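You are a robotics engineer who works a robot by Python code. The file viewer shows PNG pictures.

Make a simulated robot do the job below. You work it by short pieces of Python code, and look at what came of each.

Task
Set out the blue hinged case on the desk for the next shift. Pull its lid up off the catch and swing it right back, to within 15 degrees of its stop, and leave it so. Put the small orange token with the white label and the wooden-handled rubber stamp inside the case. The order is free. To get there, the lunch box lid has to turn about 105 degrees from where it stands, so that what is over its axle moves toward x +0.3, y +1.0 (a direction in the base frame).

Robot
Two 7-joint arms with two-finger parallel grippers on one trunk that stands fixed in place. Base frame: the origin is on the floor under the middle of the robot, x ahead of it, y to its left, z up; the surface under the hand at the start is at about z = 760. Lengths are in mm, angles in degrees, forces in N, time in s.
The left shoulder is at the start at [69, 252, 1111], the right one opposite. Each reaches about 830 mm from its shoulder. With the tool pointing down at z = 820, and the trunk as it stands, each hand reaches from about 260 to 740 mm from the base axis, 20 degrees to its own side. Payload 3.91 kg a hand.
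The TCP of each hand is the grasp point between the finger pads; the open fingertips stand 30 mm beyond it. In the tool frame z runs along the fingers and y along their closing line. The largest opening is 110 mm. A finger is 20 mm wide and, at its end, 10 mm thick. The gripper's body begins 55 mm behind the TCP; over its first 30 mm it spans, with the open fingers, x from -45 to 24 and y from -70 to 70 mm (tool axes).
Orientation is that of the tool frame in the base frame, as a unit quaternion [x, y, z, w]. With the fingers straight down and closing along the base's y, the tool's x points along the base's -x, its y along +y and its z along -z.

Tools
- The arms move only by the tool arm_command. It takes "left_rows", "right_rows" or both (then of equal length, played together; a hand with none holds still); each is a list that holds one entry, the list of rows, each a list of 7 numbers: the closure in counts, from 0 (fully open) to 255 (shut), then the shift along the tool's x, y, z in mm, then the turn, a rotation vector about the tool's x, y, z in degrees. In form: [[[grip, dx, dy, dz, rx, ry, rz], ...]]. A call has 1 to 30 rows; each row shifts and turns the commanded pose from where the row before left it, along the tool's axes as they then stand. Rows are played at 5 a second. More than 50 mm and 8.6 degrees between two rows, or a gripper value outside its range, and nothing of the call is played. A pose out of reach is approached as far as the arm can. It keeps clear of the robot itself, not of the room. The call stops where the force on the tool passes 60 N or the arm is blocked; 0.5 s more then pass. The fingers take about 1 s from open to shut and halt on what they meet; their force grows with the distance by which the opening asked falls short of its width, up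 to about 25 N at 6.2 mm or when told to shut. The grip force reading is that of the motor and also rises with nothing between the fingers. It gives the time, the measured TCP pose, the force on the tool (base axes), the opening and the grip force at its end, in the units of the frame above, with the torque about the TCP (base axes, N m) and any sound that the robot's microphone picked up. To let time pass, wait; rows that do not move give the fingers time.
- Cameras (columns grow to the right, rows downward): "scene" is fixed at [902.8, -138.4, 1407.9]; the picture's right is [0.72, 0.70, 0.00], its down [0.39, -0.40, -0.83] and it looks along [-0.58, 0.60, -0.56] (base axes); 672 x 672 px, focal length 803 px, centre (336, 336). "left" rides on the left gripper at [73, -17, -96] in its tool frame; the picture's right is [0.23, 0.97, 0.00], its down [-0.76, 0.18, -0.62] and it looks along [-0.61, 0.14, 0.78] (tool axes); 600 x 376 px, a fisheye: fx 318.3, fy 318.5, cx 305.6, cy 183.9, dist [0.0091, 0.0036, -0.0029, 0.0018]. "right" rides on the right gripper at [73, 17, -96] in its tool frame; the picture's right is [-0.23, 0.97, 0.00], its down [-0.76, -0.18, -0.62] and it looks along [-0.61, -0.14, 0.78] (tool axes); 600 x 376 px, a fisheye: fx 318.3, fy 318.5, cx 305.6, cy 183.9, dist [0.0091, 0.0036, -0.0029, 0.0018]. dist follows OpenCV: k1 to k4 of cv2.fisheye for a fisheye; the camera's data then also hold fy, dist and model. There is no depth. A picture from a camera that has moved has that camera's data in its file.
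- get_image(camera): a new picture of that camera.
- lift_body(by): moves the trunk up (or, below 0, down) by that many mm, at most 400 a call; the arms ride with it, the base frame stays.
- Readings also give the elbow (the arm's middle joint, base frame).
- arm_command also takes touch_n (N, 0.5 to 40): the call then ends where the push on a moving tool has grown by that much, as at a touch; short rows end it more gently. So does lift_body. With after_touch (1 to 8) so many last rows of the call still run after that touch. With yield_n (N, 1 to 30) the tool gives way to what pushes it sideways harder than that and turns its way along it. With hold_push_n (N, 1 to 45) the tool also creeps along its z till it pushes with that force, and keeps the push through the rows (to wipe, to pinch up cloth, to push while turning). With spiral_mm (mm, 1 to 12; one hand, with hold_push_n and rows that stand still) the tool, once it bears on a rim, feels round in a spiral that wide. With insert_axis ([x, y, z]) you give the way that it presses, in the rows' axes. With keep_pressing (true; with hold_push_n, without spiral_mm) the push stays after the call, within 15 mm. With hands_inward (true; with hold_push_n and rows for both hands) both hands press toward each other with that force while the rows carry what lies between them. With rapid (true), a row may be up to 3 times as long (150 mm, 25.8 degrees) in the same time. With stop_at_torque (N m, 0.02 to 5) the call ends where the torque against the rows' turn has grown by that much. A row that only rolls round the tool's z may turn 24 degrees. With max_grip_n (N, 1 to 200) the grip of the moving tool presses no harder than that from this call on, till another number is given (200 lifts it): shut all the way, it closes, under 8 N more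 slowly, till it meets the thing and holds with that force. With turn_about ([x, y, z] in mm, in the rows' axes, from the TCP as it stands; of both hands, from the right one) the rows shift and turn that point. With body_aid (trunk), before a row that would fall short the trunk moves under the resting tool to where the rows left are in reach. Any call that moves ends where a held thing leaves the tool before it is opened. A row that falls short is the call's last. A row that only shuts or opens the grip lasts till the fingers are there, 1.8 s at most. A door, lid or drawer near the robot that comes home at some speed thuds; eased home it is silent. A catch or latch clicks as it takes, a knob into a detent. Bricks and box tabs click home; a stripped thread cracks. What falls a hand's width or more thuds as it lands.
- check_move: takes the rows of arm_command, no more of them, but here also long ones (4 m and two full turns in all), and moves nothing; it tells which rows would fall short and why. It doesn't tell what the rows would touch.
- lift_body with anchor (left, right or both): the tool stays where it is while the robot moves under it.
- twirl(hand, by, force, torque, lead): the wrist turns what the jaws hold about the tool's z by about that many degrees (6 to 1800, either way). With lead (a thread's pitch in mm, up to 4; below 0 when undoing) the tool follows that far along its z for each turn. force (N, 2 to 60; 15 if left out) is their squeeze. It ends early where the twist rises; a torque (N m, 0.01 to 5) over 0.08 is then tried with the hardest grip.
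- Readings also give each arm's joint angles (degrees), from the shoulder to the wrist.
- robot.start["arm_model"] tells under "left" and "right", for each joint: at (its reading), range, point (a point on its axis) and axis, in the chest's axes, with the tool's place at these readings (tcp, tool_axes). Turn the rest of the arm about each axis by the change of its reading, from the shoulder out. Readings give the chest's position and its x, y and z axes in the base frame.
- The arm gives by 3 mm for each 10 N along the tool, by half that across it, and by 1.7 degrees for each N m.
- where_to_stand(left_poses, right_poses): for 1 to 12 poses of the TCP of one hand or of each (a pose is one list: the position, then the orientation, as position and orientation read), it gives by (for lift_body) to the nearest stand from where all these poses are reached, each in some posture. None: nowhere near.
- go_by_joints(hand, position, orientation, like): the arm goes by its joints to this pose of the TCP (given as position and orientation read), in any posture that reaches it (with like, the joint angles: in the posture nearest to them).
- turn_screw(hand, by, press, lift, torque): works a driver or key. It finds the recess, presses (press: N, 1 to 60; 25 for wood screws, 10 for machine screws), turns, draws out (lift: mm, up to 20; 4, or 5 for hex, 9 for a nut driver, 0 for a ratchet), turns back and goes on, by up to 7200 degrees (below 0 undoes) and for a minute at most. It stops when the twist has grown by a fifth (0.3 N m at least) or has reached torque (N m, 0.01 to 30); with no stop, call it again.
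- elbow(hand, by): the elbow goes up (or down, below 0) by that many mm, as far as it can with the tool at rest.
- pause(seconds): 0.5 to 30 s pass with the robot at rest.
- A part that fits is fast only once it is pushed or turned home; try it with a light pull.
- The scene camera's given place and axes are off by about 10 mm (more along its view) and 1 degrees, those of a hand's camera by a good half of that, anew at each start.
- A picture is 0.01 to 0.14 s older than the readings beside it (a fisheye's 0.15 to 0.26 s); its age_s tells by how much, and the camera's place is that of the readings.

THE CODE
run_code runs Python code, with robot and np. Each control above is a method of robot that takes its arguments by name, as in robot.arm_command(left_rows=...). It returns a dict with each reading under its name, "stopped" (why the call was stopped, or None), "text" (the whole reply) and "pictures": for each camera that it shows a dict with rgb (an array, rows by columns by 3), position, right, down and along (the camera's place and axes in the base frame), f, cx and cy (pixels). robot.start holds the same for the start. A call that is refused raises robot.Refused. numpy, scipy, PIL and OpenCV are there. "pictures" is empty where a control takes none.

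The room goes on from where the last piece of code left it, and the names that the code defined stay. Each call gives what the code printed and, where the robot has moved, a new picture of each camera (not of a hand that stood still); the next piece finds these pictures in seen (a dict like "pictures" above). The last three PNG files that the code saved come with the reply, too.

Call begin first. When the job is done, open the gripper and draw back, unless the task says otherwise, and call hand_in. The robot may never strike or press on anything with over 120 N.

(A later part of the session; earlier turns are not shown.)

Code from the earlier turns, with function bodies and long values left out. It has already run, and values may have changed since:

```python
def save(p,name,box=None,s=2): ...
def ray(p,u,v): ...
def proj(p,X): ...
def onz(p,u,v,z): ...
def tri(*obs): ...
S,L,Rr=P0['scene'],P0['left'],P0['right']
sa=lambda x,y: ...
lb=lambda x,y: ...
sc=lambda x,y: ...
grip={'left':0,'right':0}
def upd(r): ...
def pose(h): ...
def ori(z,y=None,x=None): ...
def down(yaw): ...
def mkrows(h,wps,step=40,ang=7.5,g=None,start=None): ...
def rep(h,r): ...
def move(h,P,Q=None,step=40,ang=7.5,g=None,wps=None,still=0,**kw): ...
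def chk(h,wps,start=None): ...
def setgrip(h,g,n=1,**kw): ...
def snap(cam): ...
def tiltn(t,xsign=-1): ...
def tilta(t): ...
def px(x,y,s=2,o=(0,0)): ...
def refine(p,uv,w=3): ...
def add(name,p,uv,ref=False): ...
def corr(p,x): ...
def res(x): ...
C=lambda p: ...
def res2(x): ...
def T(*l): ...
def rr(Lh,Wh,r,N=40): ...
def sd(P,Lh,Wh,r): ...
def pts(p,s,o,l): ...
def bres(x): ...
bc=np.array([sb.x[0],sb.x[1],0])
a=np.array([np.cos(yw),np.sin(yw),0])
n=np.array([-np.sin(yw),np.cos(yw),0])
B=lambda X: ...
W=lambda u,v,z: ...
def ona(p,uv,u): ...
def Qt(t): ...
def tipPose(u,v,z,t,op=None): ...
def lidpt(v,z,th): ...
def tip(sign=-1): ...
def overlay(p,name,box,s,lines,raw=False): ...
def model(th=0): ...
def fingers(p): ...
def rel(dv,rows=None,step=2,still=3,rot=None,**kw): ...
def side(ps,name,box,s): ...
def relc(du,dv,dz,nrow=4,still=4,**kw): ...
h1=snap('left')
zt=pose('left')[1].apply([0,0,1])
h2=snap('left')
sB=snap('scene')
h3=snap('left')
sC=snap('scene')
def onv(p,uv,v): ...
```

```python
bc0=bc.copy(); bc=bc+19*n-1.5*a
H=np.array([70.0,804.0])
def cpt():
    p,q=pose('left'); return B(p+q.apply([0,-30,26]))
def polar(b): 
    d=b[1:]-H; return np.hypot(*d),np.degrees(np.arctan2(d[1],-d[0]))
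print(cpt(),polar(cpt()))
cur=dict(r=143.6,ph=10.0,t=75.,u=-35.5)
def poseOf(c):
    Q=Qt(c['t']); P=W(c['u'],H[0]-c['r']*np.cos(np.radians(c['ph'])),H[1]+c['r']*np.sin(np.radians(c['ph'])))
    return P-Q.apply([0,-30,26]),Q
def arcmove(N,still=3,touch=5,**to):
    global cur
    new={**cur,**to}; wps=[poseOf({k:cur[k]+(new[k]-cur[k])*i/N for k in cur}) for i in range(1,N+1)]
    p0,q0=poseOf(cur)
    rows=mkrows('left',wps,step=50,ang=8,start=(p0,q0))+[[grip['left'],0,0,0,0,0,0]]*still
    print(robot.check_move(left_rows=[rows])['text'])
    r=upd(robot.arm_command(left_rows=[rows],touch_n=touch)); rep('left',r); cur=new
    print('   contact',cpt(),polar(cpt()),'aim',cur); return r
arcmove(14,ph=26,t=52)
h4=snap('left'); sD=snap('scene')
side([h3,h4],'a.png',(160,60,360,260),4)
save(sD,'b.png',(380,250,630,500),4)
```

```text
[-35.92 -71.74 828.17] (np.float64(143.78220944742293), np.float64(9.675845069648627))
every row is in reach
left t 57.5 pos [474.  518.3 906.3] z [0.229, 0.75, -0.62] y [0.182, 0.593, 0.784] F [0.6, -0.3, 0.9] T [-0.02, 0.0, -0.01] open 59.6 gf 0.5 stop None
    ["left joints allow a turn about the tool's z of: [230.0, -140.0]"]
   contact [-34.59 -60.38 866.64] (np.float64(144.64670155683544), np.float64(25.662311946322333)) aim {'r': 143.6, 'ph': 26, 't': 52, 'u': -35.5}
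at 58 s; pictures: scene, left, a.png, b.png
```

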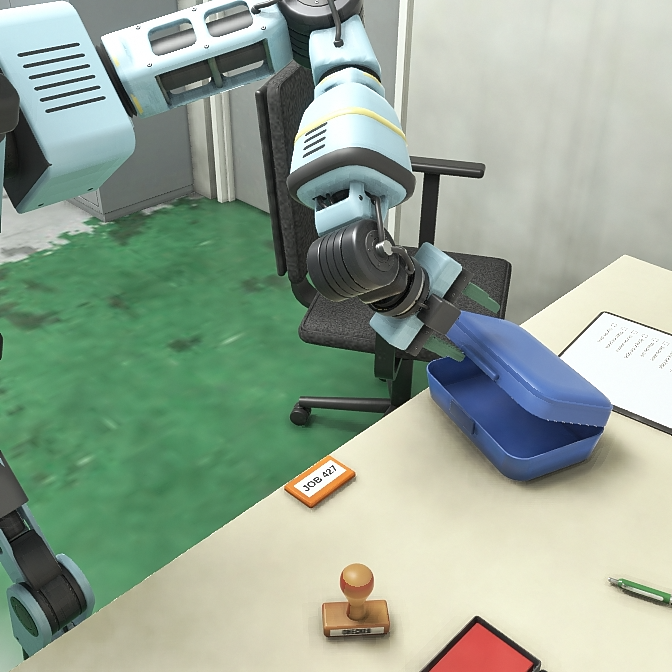

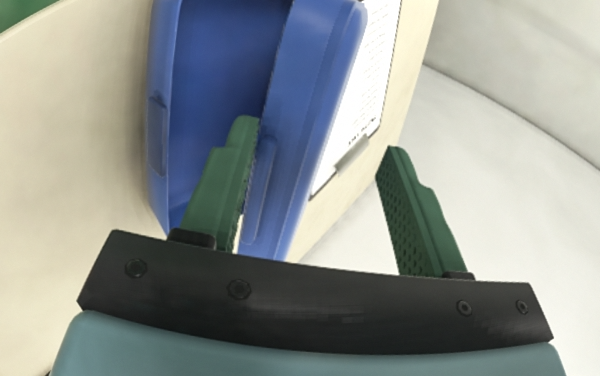

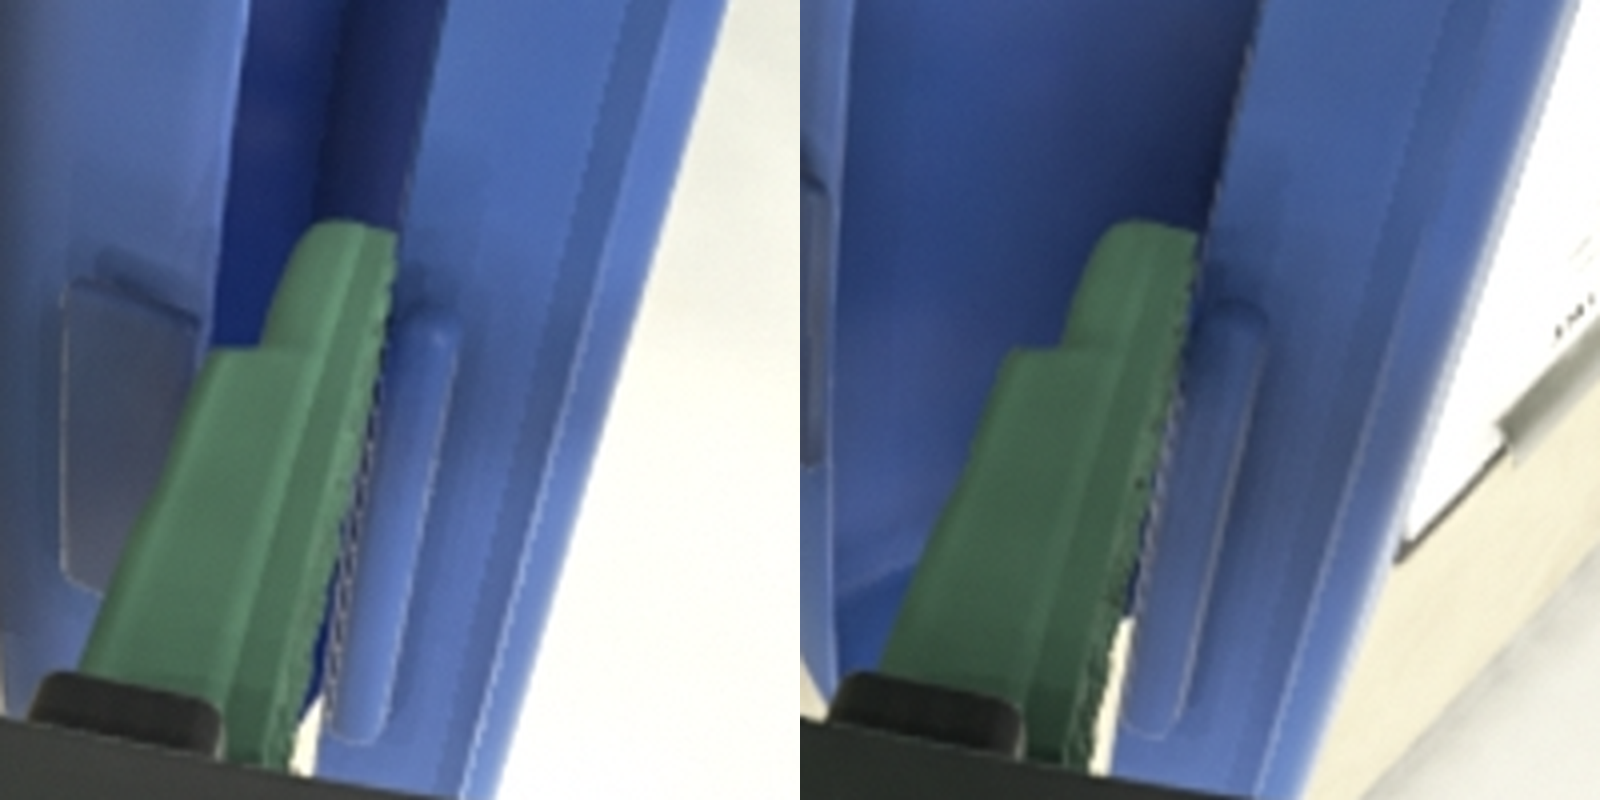

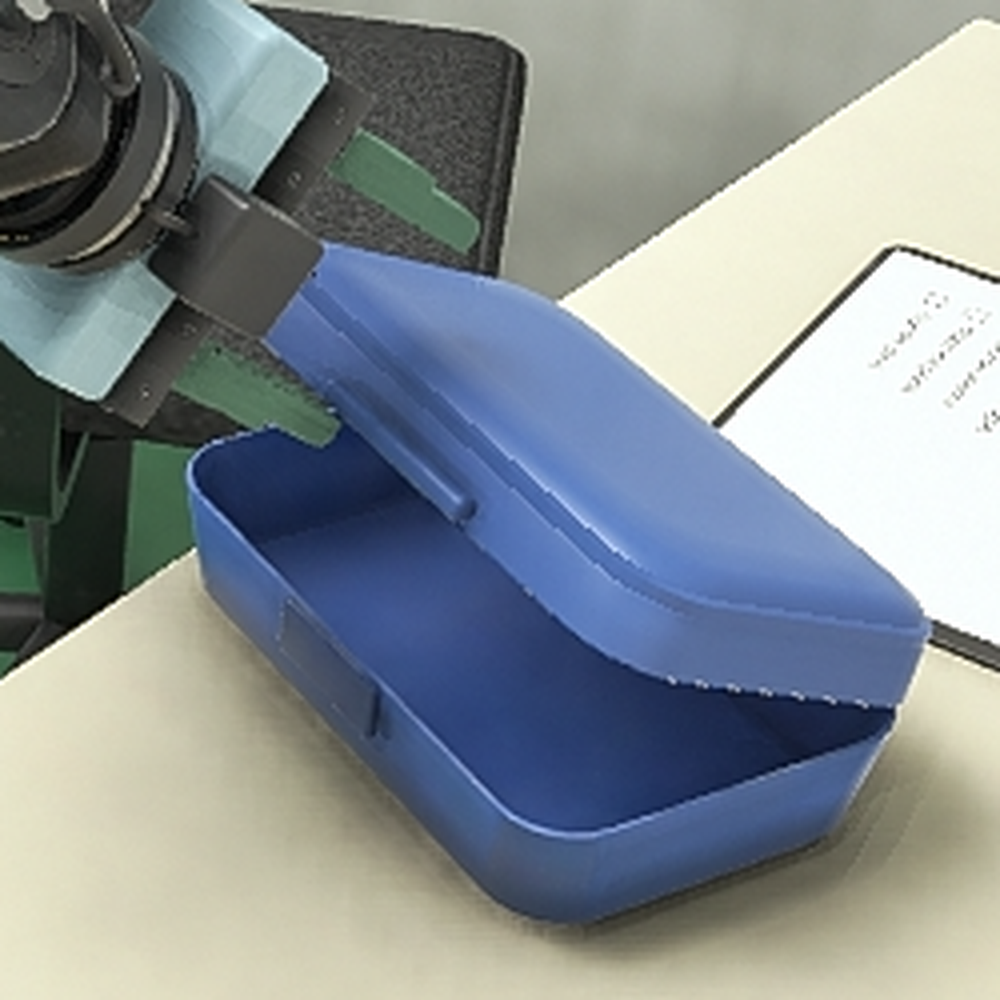

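```python
arcmove(16,ph=46,t=28,r=143.0)
h5=snap('left'); sE=snap('scene')
arcmove(6,r=138,ph=45.4,touch=3)
h6=snap('left'); sF=snap('scene')
side([h5,h6],'a.png',(160,60,360,260),4)
side([sD,sE,sF],'b.png',(410,280,560,490),4)
```

```text
every row is in reach
left t 61.5 pos [487.4 563.  942.4] z [0.126, 0.45, -0.884] y [0.26, 0.845, 0.467] F [0.0, 0.5, 0.0] T [0.0, -0.02, 0.01] open 59.6 gf 0.3 stop None
    ["left joints allow a turn about the tool's z of: [180.0, -160.0]"]
   contact [-35.02 -29.87 905.39] (np.float64(142.32076417959462), np.float64(45.433247917310965)) aim {'r': 143.0, 'ph': 46, 't': 28, 'u': -35.5}
every row is in reach
left t 63.5 pos [489.2 566.2 937.7] z [0.126, 0.45, -0.884] y [0.26, 0.845, 0.467] F [-0.5, -1.1, 0.4] T [0.0, -0.01, 0.0] open 59.6 gf 0.5 stop None
    ["left joints allow a turn about the tool's z of: [180.0, -160.0]"]
   contact [-34.21 -26.29 900.69] (np.float64(136.46021708775498), np.float64(45.12014106656902)) aim {'r': 138, 'ph': 45.4, 't': 28, 'u': -35.5}
at 64 s; pictures: scene, left, a.png, b.png
```

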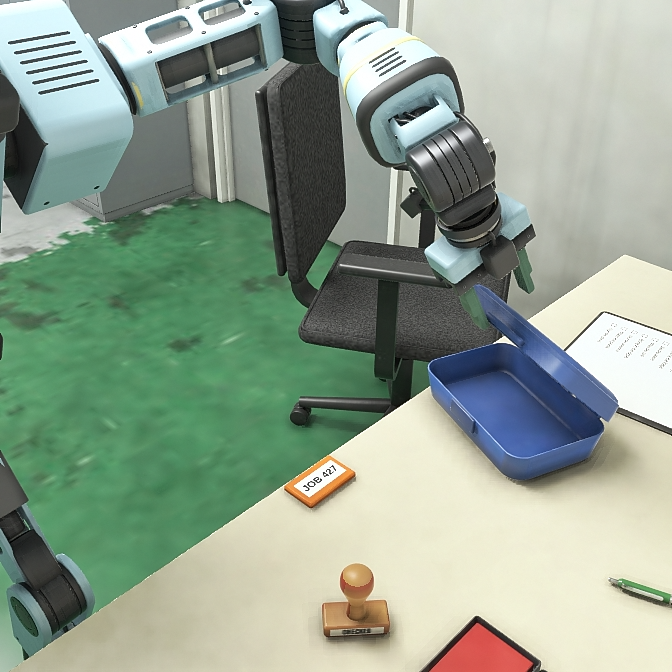

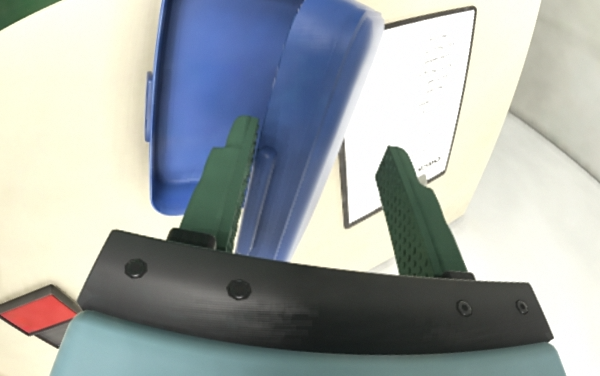

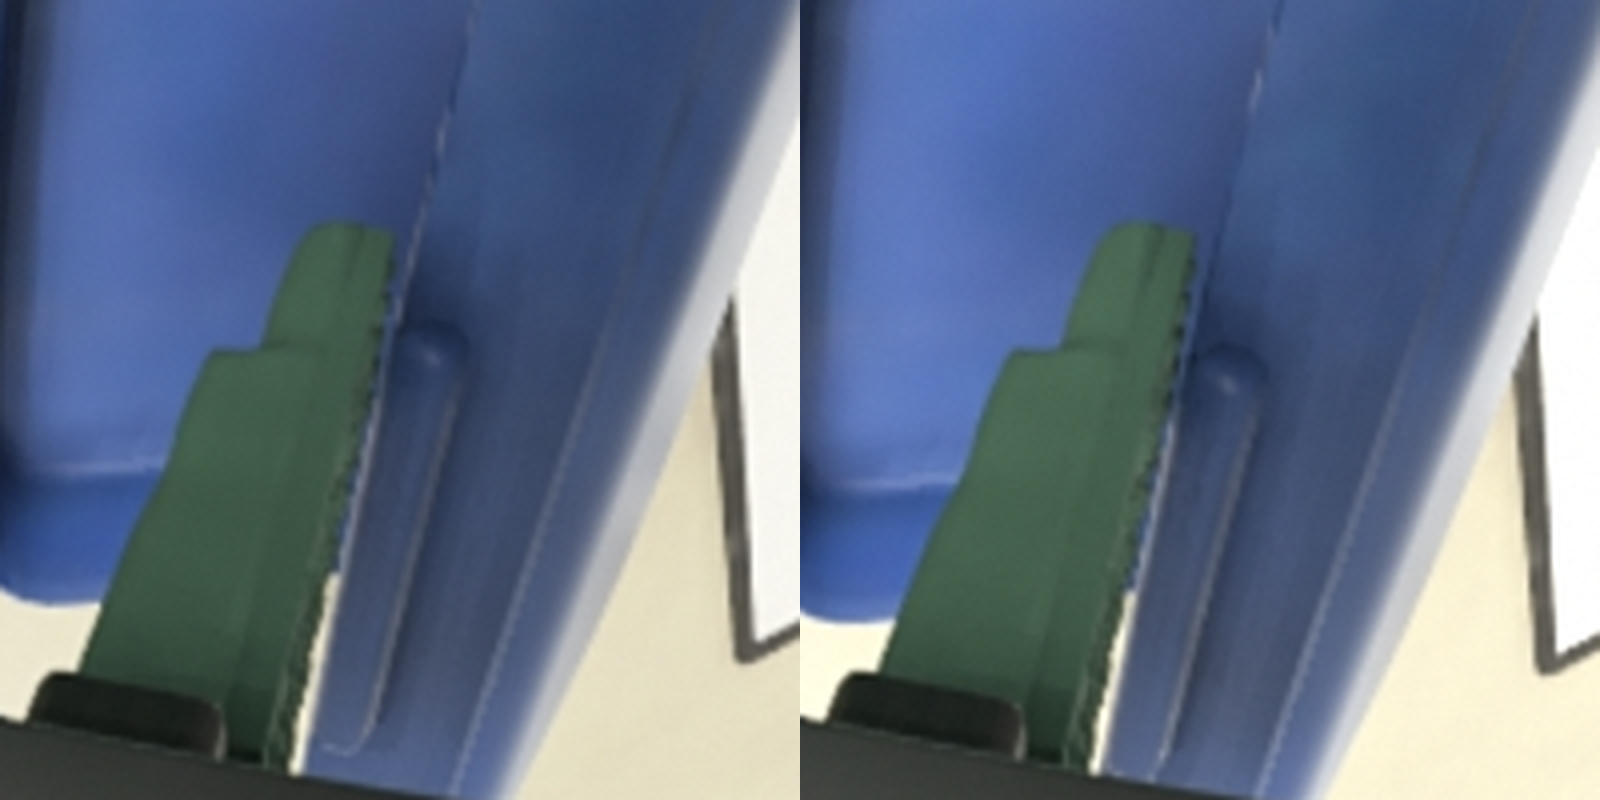

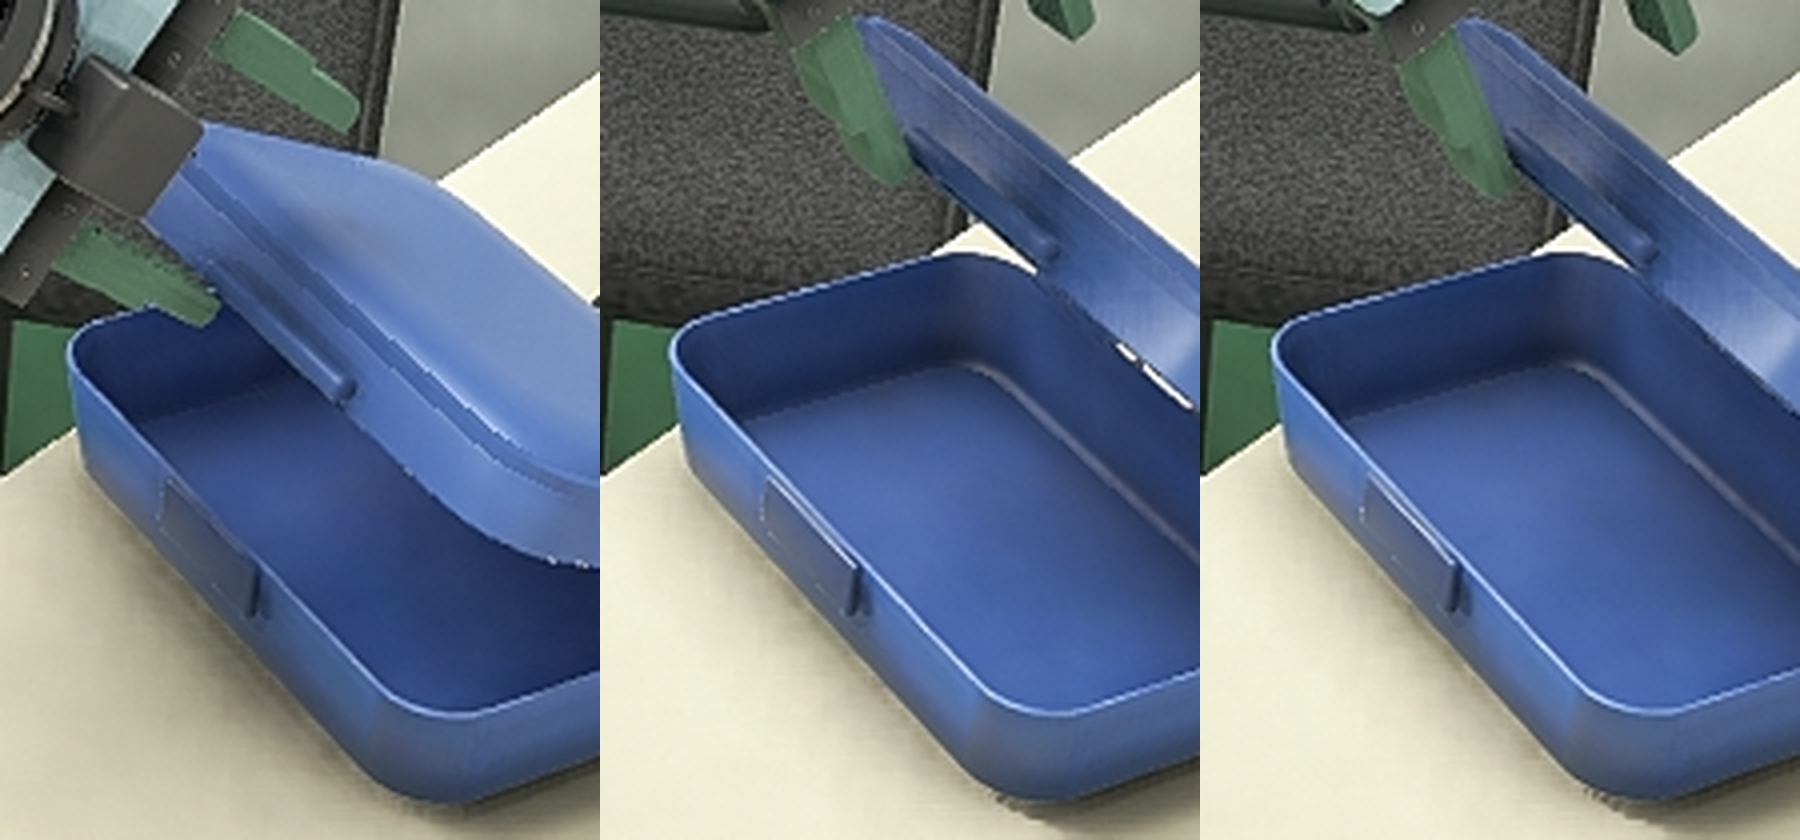

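```python
arcmove(18,r=116,ph=60,t=24,touch=4)
h7=snap('left'); sG=snap('scene')
save(sG,'b.png',(400,220,660,500),4)
```

```text
every row is in reach
left t 67.9 pos [501.6 605.6 938.3] z [0.116, 0.392, -0.913] y [0.268, 0.872, 0.409] F [0.0, 0.5, 0.0] T [-0.01, 0.01, -0.01] open 59.6 gf 0.1 stop None
    ["left joints allow a turn about the tool's z of: [170.0, -170.0]"]
   contact [-33.49  12.63 902.31] (np.float64(113.8225802674578), np.float64(59.73351237888833)) aim {'r': 116, 'ph': 60, 't': 24, 'u': -35.5}
at 68 s; pictures: scene, left, b.png
```

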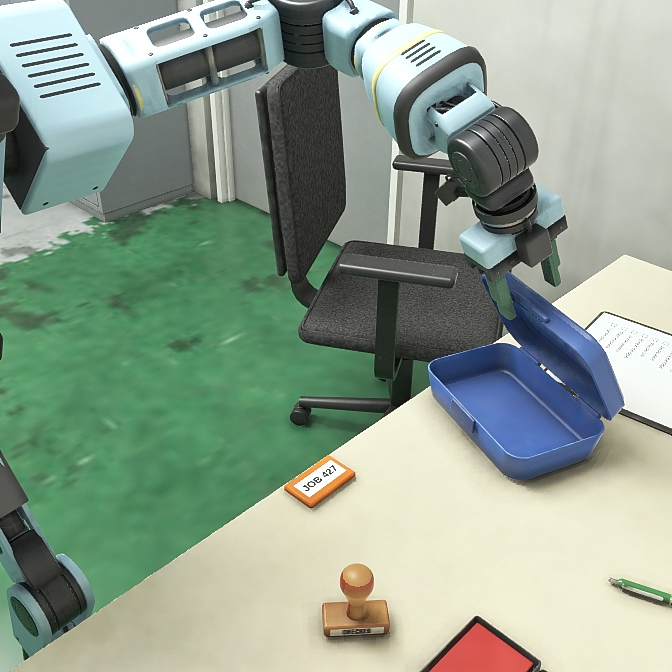

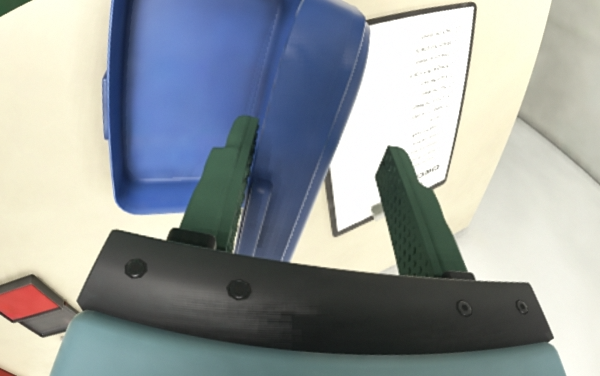

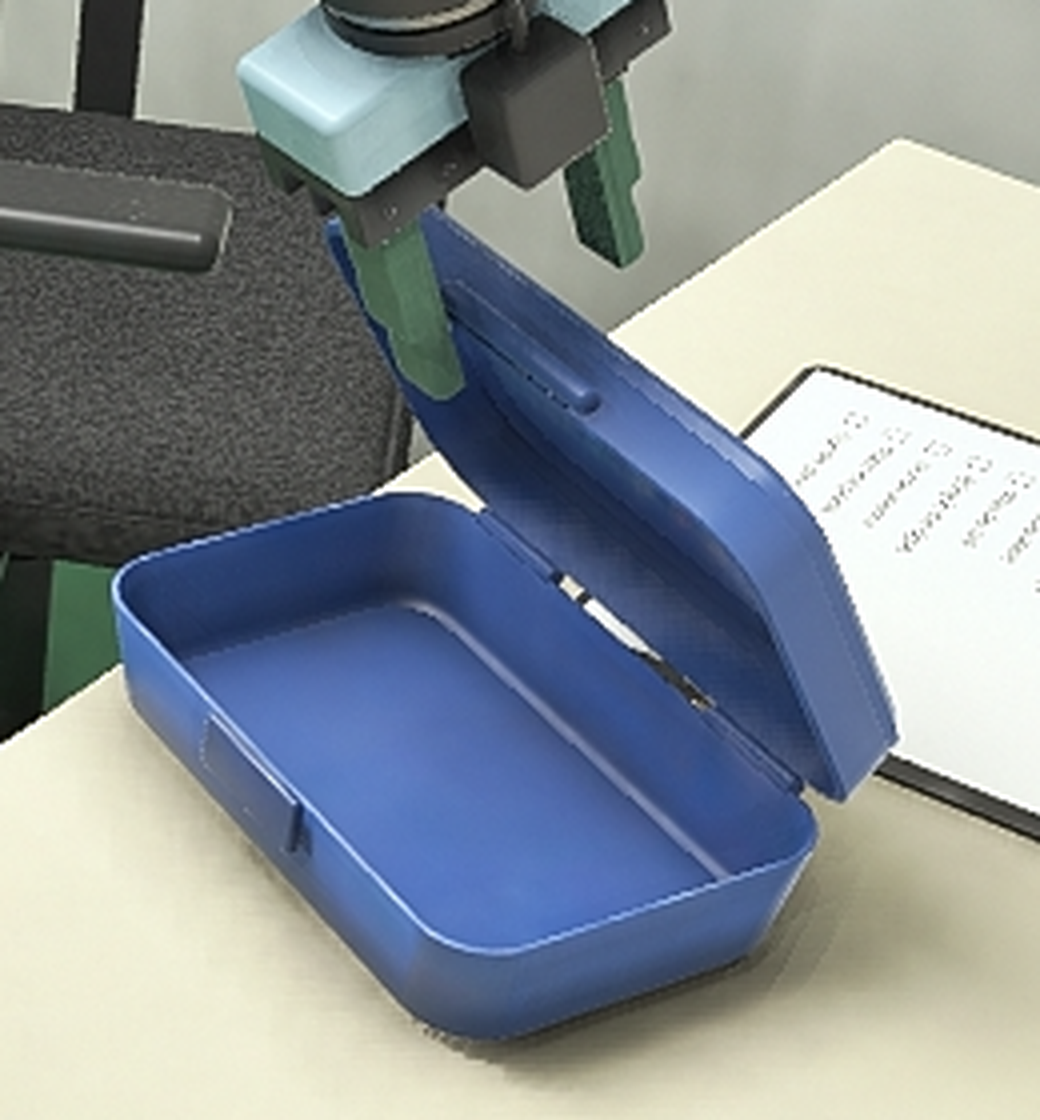

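```python
prof=np.array([(-69,805),(-75.5,808),(-75.5,815),(-69,816),(-67.8,825),(-64,831),(-55,835),(0,835.5),(55,835),(67,825)],float)
prof=np.vstack([np.linspace(prof[i],prof[i+1],8) for i in range(len(prof)-1)]+[np.linspace((-66,824),(-67,805),6)]+[np.linspace((-60,830),(60,830),30)])
def allowed(c,op):
    P,Q=poseOf(c); ok=[]
    for th in np.arange(40,140,1.):
        pts=np.array([W(c['u'],*lidpt(v,z,th)) for v,z in prof]); l=Q.inv().apply(pts-P)
        y,z=np.abs(l[:,1]),l[:,2]
        hit=((y>op/2)&(y<op/2+12)&(z<30))|((z<-55)&(y<75))
        inside=(y<op/2).any() and (z[y<op/2]<30).any()
        if not hit.any() and inside: ok.append(th)
    return (ok[0],ok[-1]) if ok else None
path=[dict(r=116,ph=60,t=24,u=-35.5),dict(r=114,ph=72,t=16,u=-35.5),dict(r=112,ph=84,t=12,u=-35.5),dict(r=108,ph=93,t=12,u=-35.5),dict(r=104,ph=100,t=13,u=-35.5),dict(r=100,ph=107,t=15,u=-35.5),dict(r=96,ph=114,t=17,u=-35.5)]
for c in path:
    P,Q=poseOf(c); al=allowed(c,44); 
    print(c,P,al, 'shoulder z in tool',Q.inv().apply(W(c['u'],*lidpt(-62,832,al[1]))-P) if al else None)
chk('left',[poseOf(c) for c in path[1:]])
```

```text
{'r': 116, 'ph': 60, 't': 24, 'u': -35.5} [499.31 605.72 940.41] (np.float64(64.0), np.float64(70.0)) shoulder z in tool [ 0.   19.26 11.64]
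{'r': 114, 'ph': 72, 't': 16, 'u': -35.5} [507.26 632.16 945.68] (np.float64(76.0), np.float64(81.0)) shoulder z in tool [-0.   17.86 12.33]
{'r': 112, 'ph': 84, 't': 12, 'u': -35.5} [514.68 656.86 947.06] (np.float64(86.0), np.float64(93.0)) shoulder z in tool [ 0.   19.5  17.13]
{'r': 108, 'ph': 93, 't': 12, 'u': -35.5} [519.68 673.48 943.52] (np.float64(93.0), np.float64(102.0)) shoulder z in tool [-0.   21.32 21.12]
{'r': 104, 'ph': 100, 't': 13, 'u': -35.5} [523.09 684.83 938.5 ] (np.float64(98.0), np.float64(108.0)) shoulder z in tool [ 0.   21.35 23.01]
{'r': 100, 'ph': 107, 't': 15, 'u': -35.5} [525.98 694.45 932.51] (np.float64(102.0), np.float64(113.0)) shoulder z in tool [ 0.   20.34 24.03]
{'r': 96, 'ph': 114, 't': 17, 'u': -35.5} [528.47 702.73 925.34] (np.float64(104.0), np.float64(118.0)) shoulder z in tool [-0.   20.16 24.91]
every row is in reach
at 68 s; pictures: scene
```

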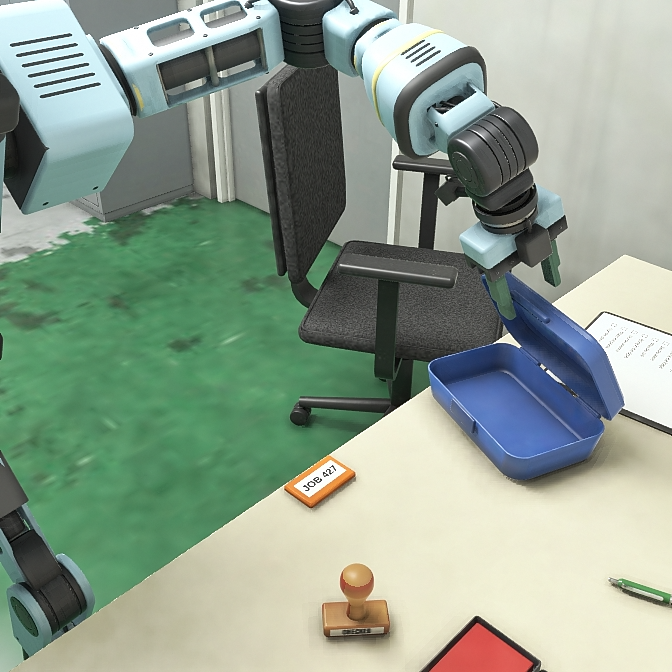

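```python
path=[dict(r=106,ph=70,t=16,u=-35.5),dict(r=101,ph=83,t=11,u=-35.5),dict(r=96,ph=92,t=10,u=-35.5),dict(r=92,ph=99,t=10,u=-35.5),dict(r=88,ph=106,t=11,u=-35.5),dict(r=84,ph=113,t=12,u=-35.5),dict(r=80,ph=120,t=13,u=-35.5)]
for c in path:
    P,Q=poseOf(c); al=allowed(c,48); 
    print(c,P,al, 'shoulder z in tool',Q.inv().apply(W(c['u'],*lidpt(-62,832,al[1]))-P) if al else None)
chk('left',[poseOf(c) for c in path])
setgrip('left',143,n=3)
arcmove(12,touch=4,still=1,**path[0])
arcmove(12,touch=4,**path[1])
h8=snap('left'); sH=snap('scene')
save(sH,'b.png',(400,220,672,500),4)
```

```text
{'r': 106, 'ph': 70, 't': 16, 'u': -35.5} [506.96 631.18 936.87] (np.float64(74.0), np.float64(81.0)) shoulder z in tool [-0.   21.27  4.14]
{'r': 101, 'ph': 83, 't': 11, 'u': -35.5} [514.66 656.81 935.49] (np.float64(85.0), np.float64(93.0)) shoulder z in tool [ 0.   22.06  5.45]
{'r': 96, 'ph': 92, 't': 10, 'u': -35.5} [519.33 672.32 930.76] (np.float64(91.0), np.float64(101.0)) shoulder z in tool [ 0.   23.49  6.7 ]
{'r': 92, 'ph': 99, 't': 10, 'u': -35.5} [522.51 682.9  925.68] (np.float64(95.0), np.float64(106.0)) shoulder z in tool [ 0.   23.08  6.62]
{'r': 88, 'ph': 106, 't': 11, 'u': -35.5} [525.19 691.82 919.84] (np.float64(99.0), np.float64(111.0)) shoulder z in tool [-0.   23.74  7.3 ]
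{'r': 84, 'ph': 113, 't': 12, 'u': -35.5} [527.5  699.5  912.99] (np.float64(101.0), np.float64(114.0)) shoulder z in tool [-0.   22.06  4.48]
{'r': 80, 'ph': 120, 't': 13, 'u': -35.5} [529.41 705.84 905.36] (np.float64(106.0), np.float64(118.0)) shoulder z in tool [ 0.   23.17  3.26]
every row is in reach
left t 68.9 pos [501.6 605.6 938.3] z [0.116, 0.392, -0.913] y [0.268, 0.872, 0.409] F [-0.6, 0.5, -0.7] T [-0.01, -0.01, 0.03] open 48.6 gf 0.1 stop None
    ["left joints allow a turn about the tool's z of: [170.0, -170.0]"]
every row is in reach
left t 71.7 pos [507.2 630.5 933.6] z [0.077, 0.261, -0.962] y [0.281, 0.92, 0.272] F [-1.0, 0.1, 0.5] T [0.02, 0.02, 0.01] open 48.6 gf 0.1 stop None
    ["left joints allow a turn about the tool's z of: [160.0, -180.0]"]
   contact [-35.23  33.04 900.42] (np.float64(103.26298945003934), np.float64(69.02654045937523)) aim {'r': 106, 'ph': 70, 't': 16, 'u': -35.5}
every row is in reach
left t 74.9 pos [515.4 655.6 934. ] z [0.048, 0.184, -0.982] y [0.288, 0.939, 0.19] F [0.2, 0.7, 0.2] T [0.01, 0.03, -0.01] open 48.6 gf 0.5 stop None
    ["left joints allow a turn about the tool's z of: [150.0, -200.0]"]
   contact [-34.8   56.73 902.77] (np.float64(99.66024726342837), np.float64(82.3455705347929)) aim {'r': 101, 'ph': 83, 't': 11, 'u': -35.5}
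at 75 s; pictures: scene, left, b.png
```

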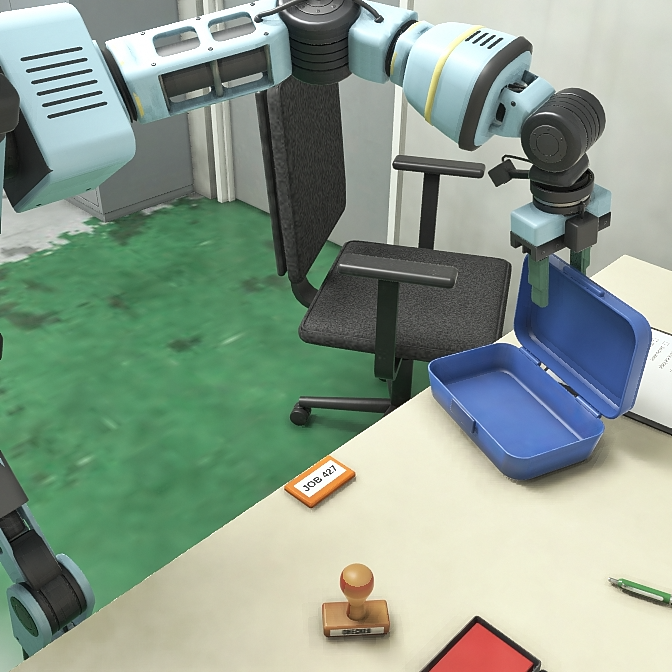

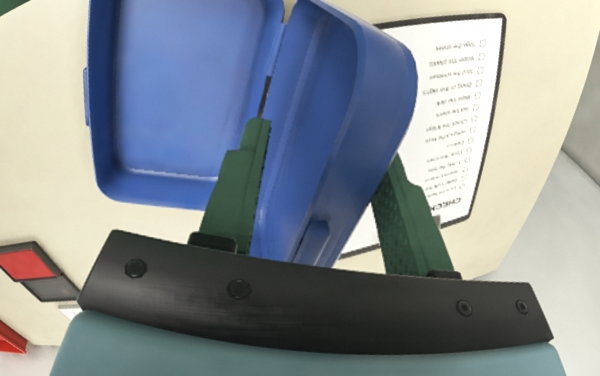

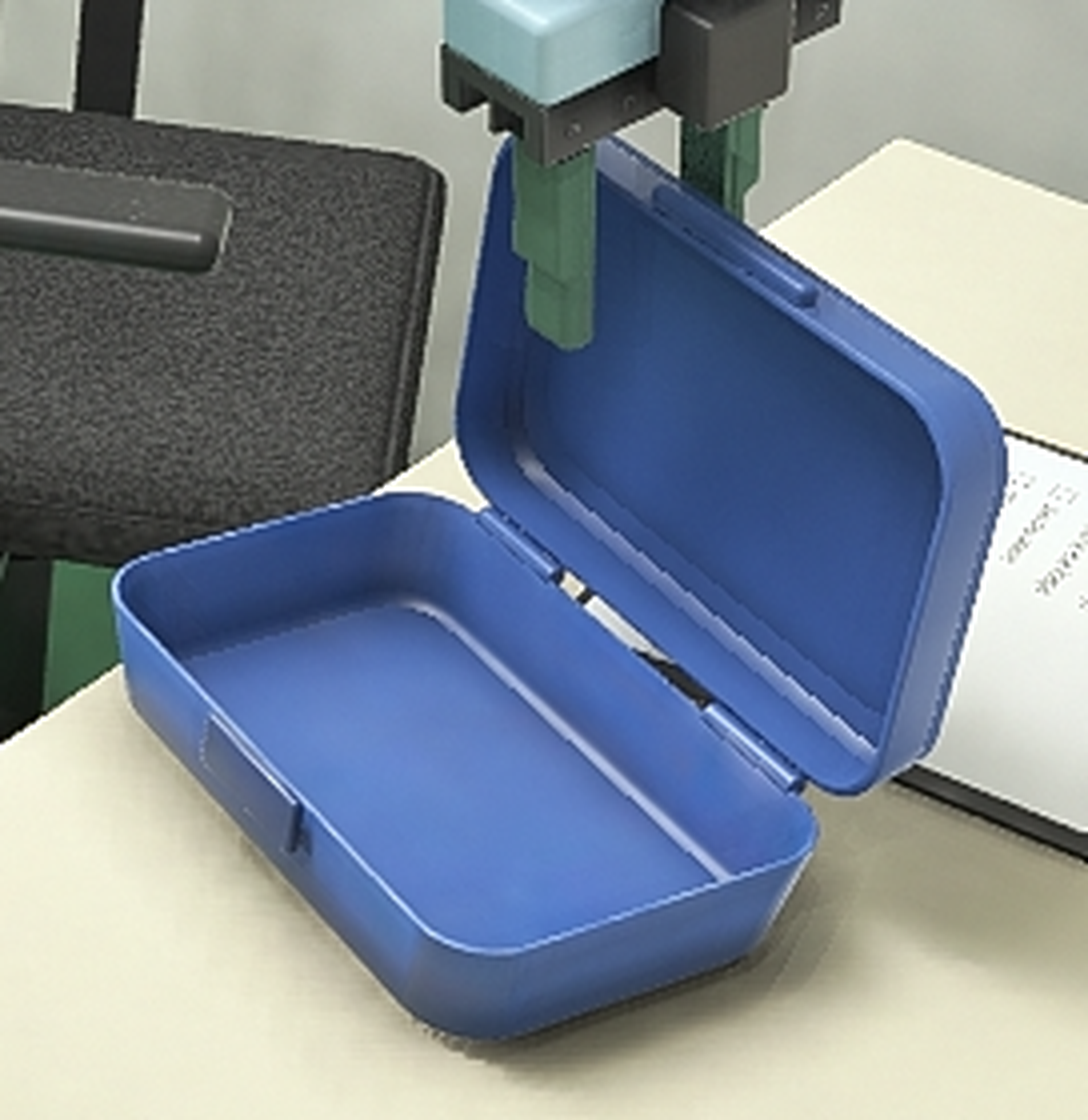

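```python
def lidang(p):
    # angle from the lid's silhouette point nearest the picture's right
    rgb=p['rgb'].astype(int); m=(rgb[:,:,2]-rgb[:,:,0]>45)&(rgb[:,:,2]-rgb[:,:,1]>25); m[:250]=0; m[:,:560]=0
    return [int(np.nonzero(m[y])[0].max()) if m[y].any() else None for y in (330,350,370,390,410)]
print(lidang(sH))
shots=[]
for c in path[2:5]:
    arcmove(10,touch=3,still=4,**c); s_=snap('scene'); h_=snap('left'); shots.append((s_,h_)); print(lidang(s_))
side([x[0] for x in shots],'a.png',(490,240,672,490),3)
side([x[1] for x in shots],'b.png',(200,0,480,280),2)
```

```text
[650, 647, 642, 636, 625]
every row is in reach
left t 77.9 pos [519.4 671.  928.7] z [0.039, 0.167, -0.985] y [0.289, 0.942, 0.172] F [0.4, 0.9, -0.9] T [-0.02, 0.02, 0.03] open 48.6 gf 0.2 stop None
    ["left joints allow a turn about the tool's z of: [140.0, -220.0]"]
   contact [-35.49  72.04 897.94] (np.float64(93.96157127335844), np.float64(91.24561439505653)) aim {'r': 96, 'ph': 92, 't': 10, 'u': -35.5}
[660, 656, 648, 640, 628]
every row is in reach
left t 80.9 pos [524.2 683.1 924. ] z [0.039, 0.167, -0.985] y [0.289, 0.942, 0.172] F [0.0, 0.0, 0.5] T [-0.02, -0.04, 0.0] open 48.6 gf 0.2 stop None
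    ["left joints allow a turn about the tool's z of: [140.0, -210.0]"]
   contact [-34.37  85.01 893.24] (np.float64(90.49326172002083), np.float64(99.54910561612411)) aim {'r': 92, 'ph': 99, 't': 10, 'u': -35.5}
[666, 661, 652, 642, 628]
every row is in reach
left t 83.9 pos [525.5 690.9 918.2] z [0.046, 0.184, -0.982] y [0.288, 0.939, 0.19] F [0.3, -0.6, 0.1] T [0.02, -0.01, 0.01] open 48.6 gf 0.1 stop None
    ["left joints allow a turn about the tool's z of: [140.0, -210.0]"]
   contact [-35.34  93.42 886.98] (np.float64(86.22704710065813), np.float64(105.76257388002743)) aim {'r': 88, 'ph': 106, 't': 11, 'u': -35.5}
[669, 664, 653, 643, 630]
at 84 s; pictures: scene, left, a.png, b.png
```

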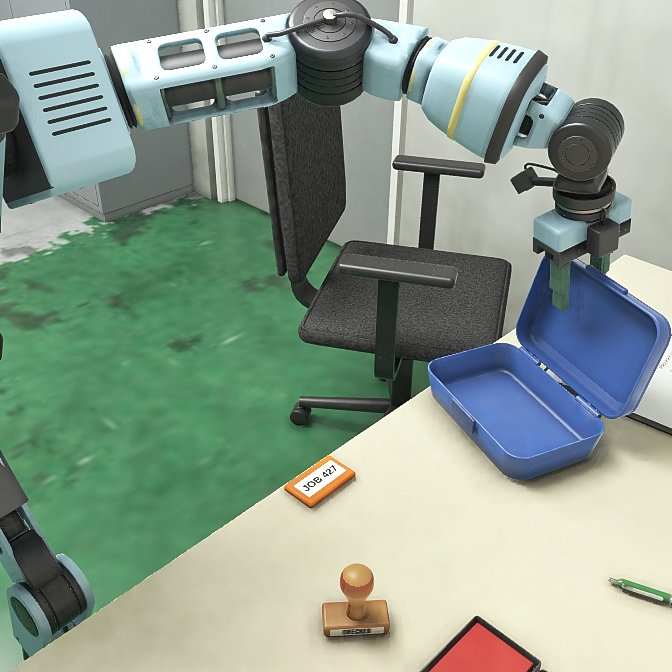

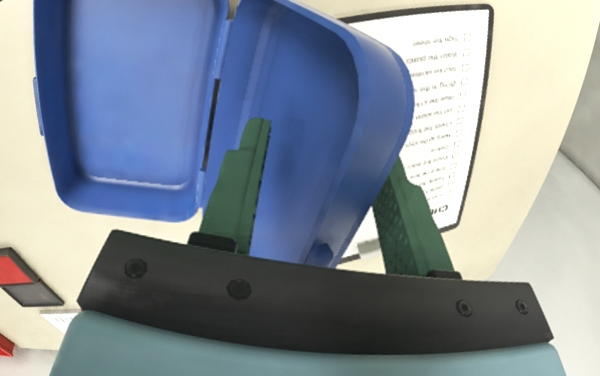

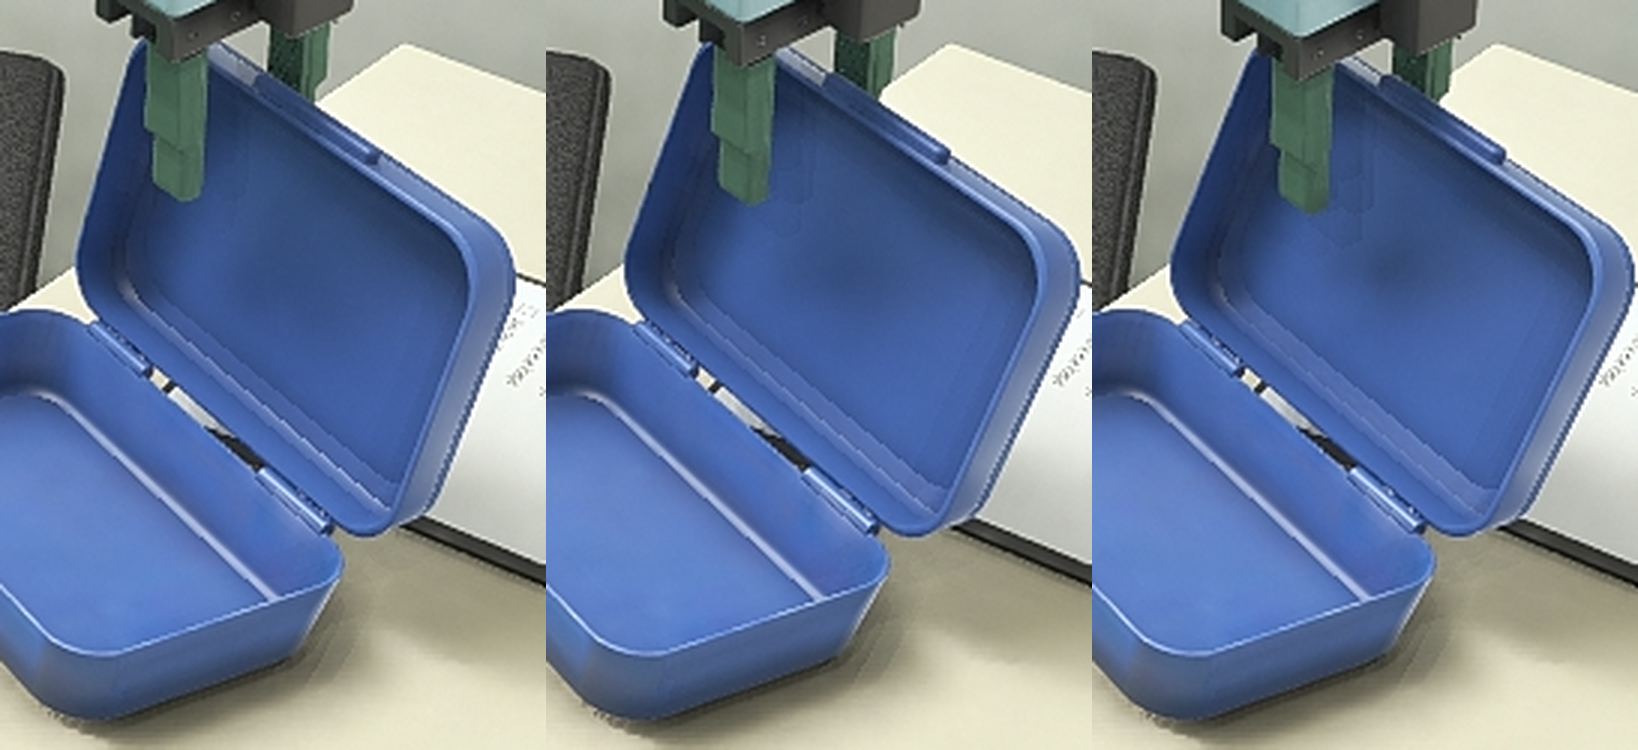

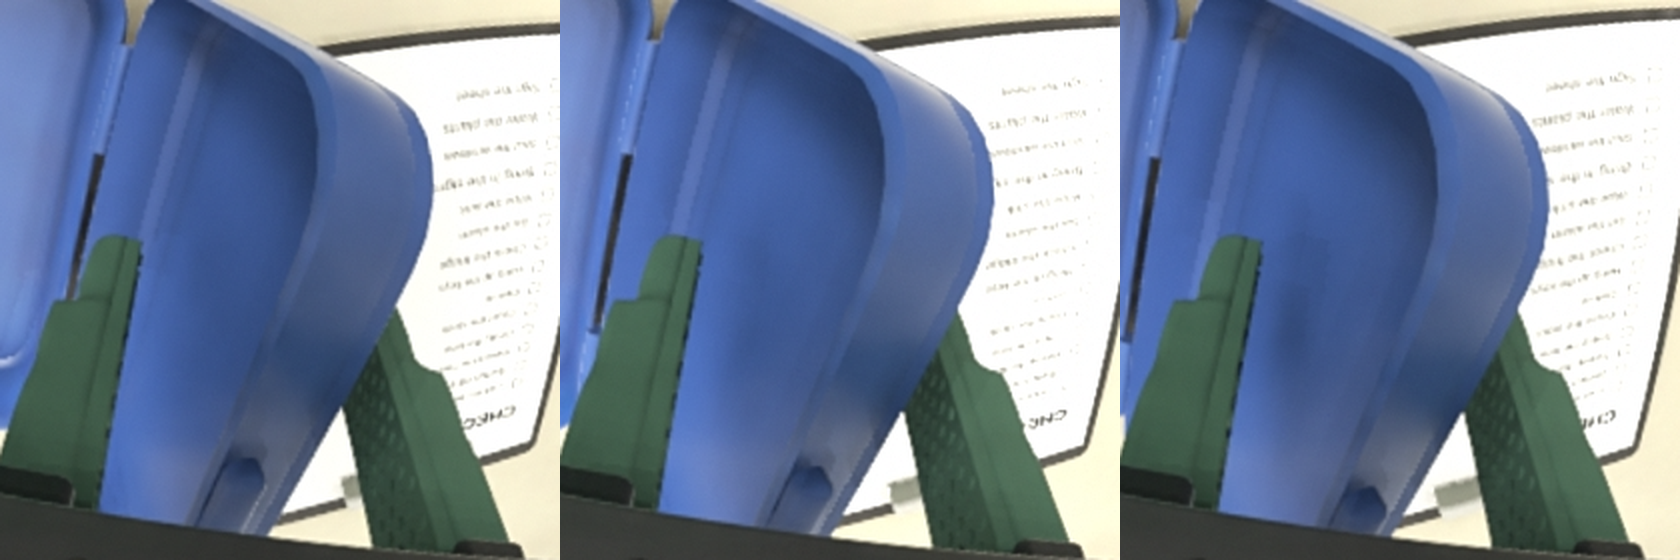

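```python
def lipang(p):
    return lidang(p)
shots=[]
for g in (122,100,78):
    g0=grip['left']; rows=[[int(round(g0+(g-g0)*i/3)),0,0,0,0,0,0] for i in(1,2,3)]+[[g,0,0,0,0,0,0]]*3
    r=upd(robot.arm_command(left_rows=[rows])); grip['left']=g; rep('left',r)
    s_=snap('scene'); h_=snap('left'); shots.append((s_,h_)); print(lidang(s_))
side([x[0] for x in shots],'a.png',(490,240,672,490),3)
side([x[1] for x in shots],'b.png',(200,0,480,280),2)
```

```text
left t 85.3 pos [525.5 690.9 918.1] z [0.046, 0.184, -0.982] y [0.288, 0.939, 0.19] F [0.2, -0.2, -0.5] T [0.0, -0.01, 0.05] open 57.6 gf 0.0 stop None
    ["left joints allow a turn about the tool's z of: [140.0, -210.0]"]
[669, 664, 653, 643, 629]
left t 86.7 pos [525.5 690.9 918.1] z [0.046, 0.184, -0.982] y [0.288, 0.939, 0.19] F [0.1, 0.4, -0.7] T [-0.02, 0.04, 0.01] open 66.7 gf 0.2 stop None
    ["left joints allow a turn about the tool's z of: [140.0, -210.0]"]
[669, 664, 653, 643, 630]
left t 88.1 pos [525.5 690.9 918.2] z [0.046, 0.184, -0.982] y [0.288, 0.939, 0.19] F [0.1, 0.4, 0.6] T [0.0, 0.01, 0.03] open 76.5 gf 0.0 stop None
    ["left joints allow a turn about the tool's z of: [140.0, -210.0]"]
[669, 664, 653, 643, 630]
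at 88 s; pictures: scene, left, a.png, b.png
```

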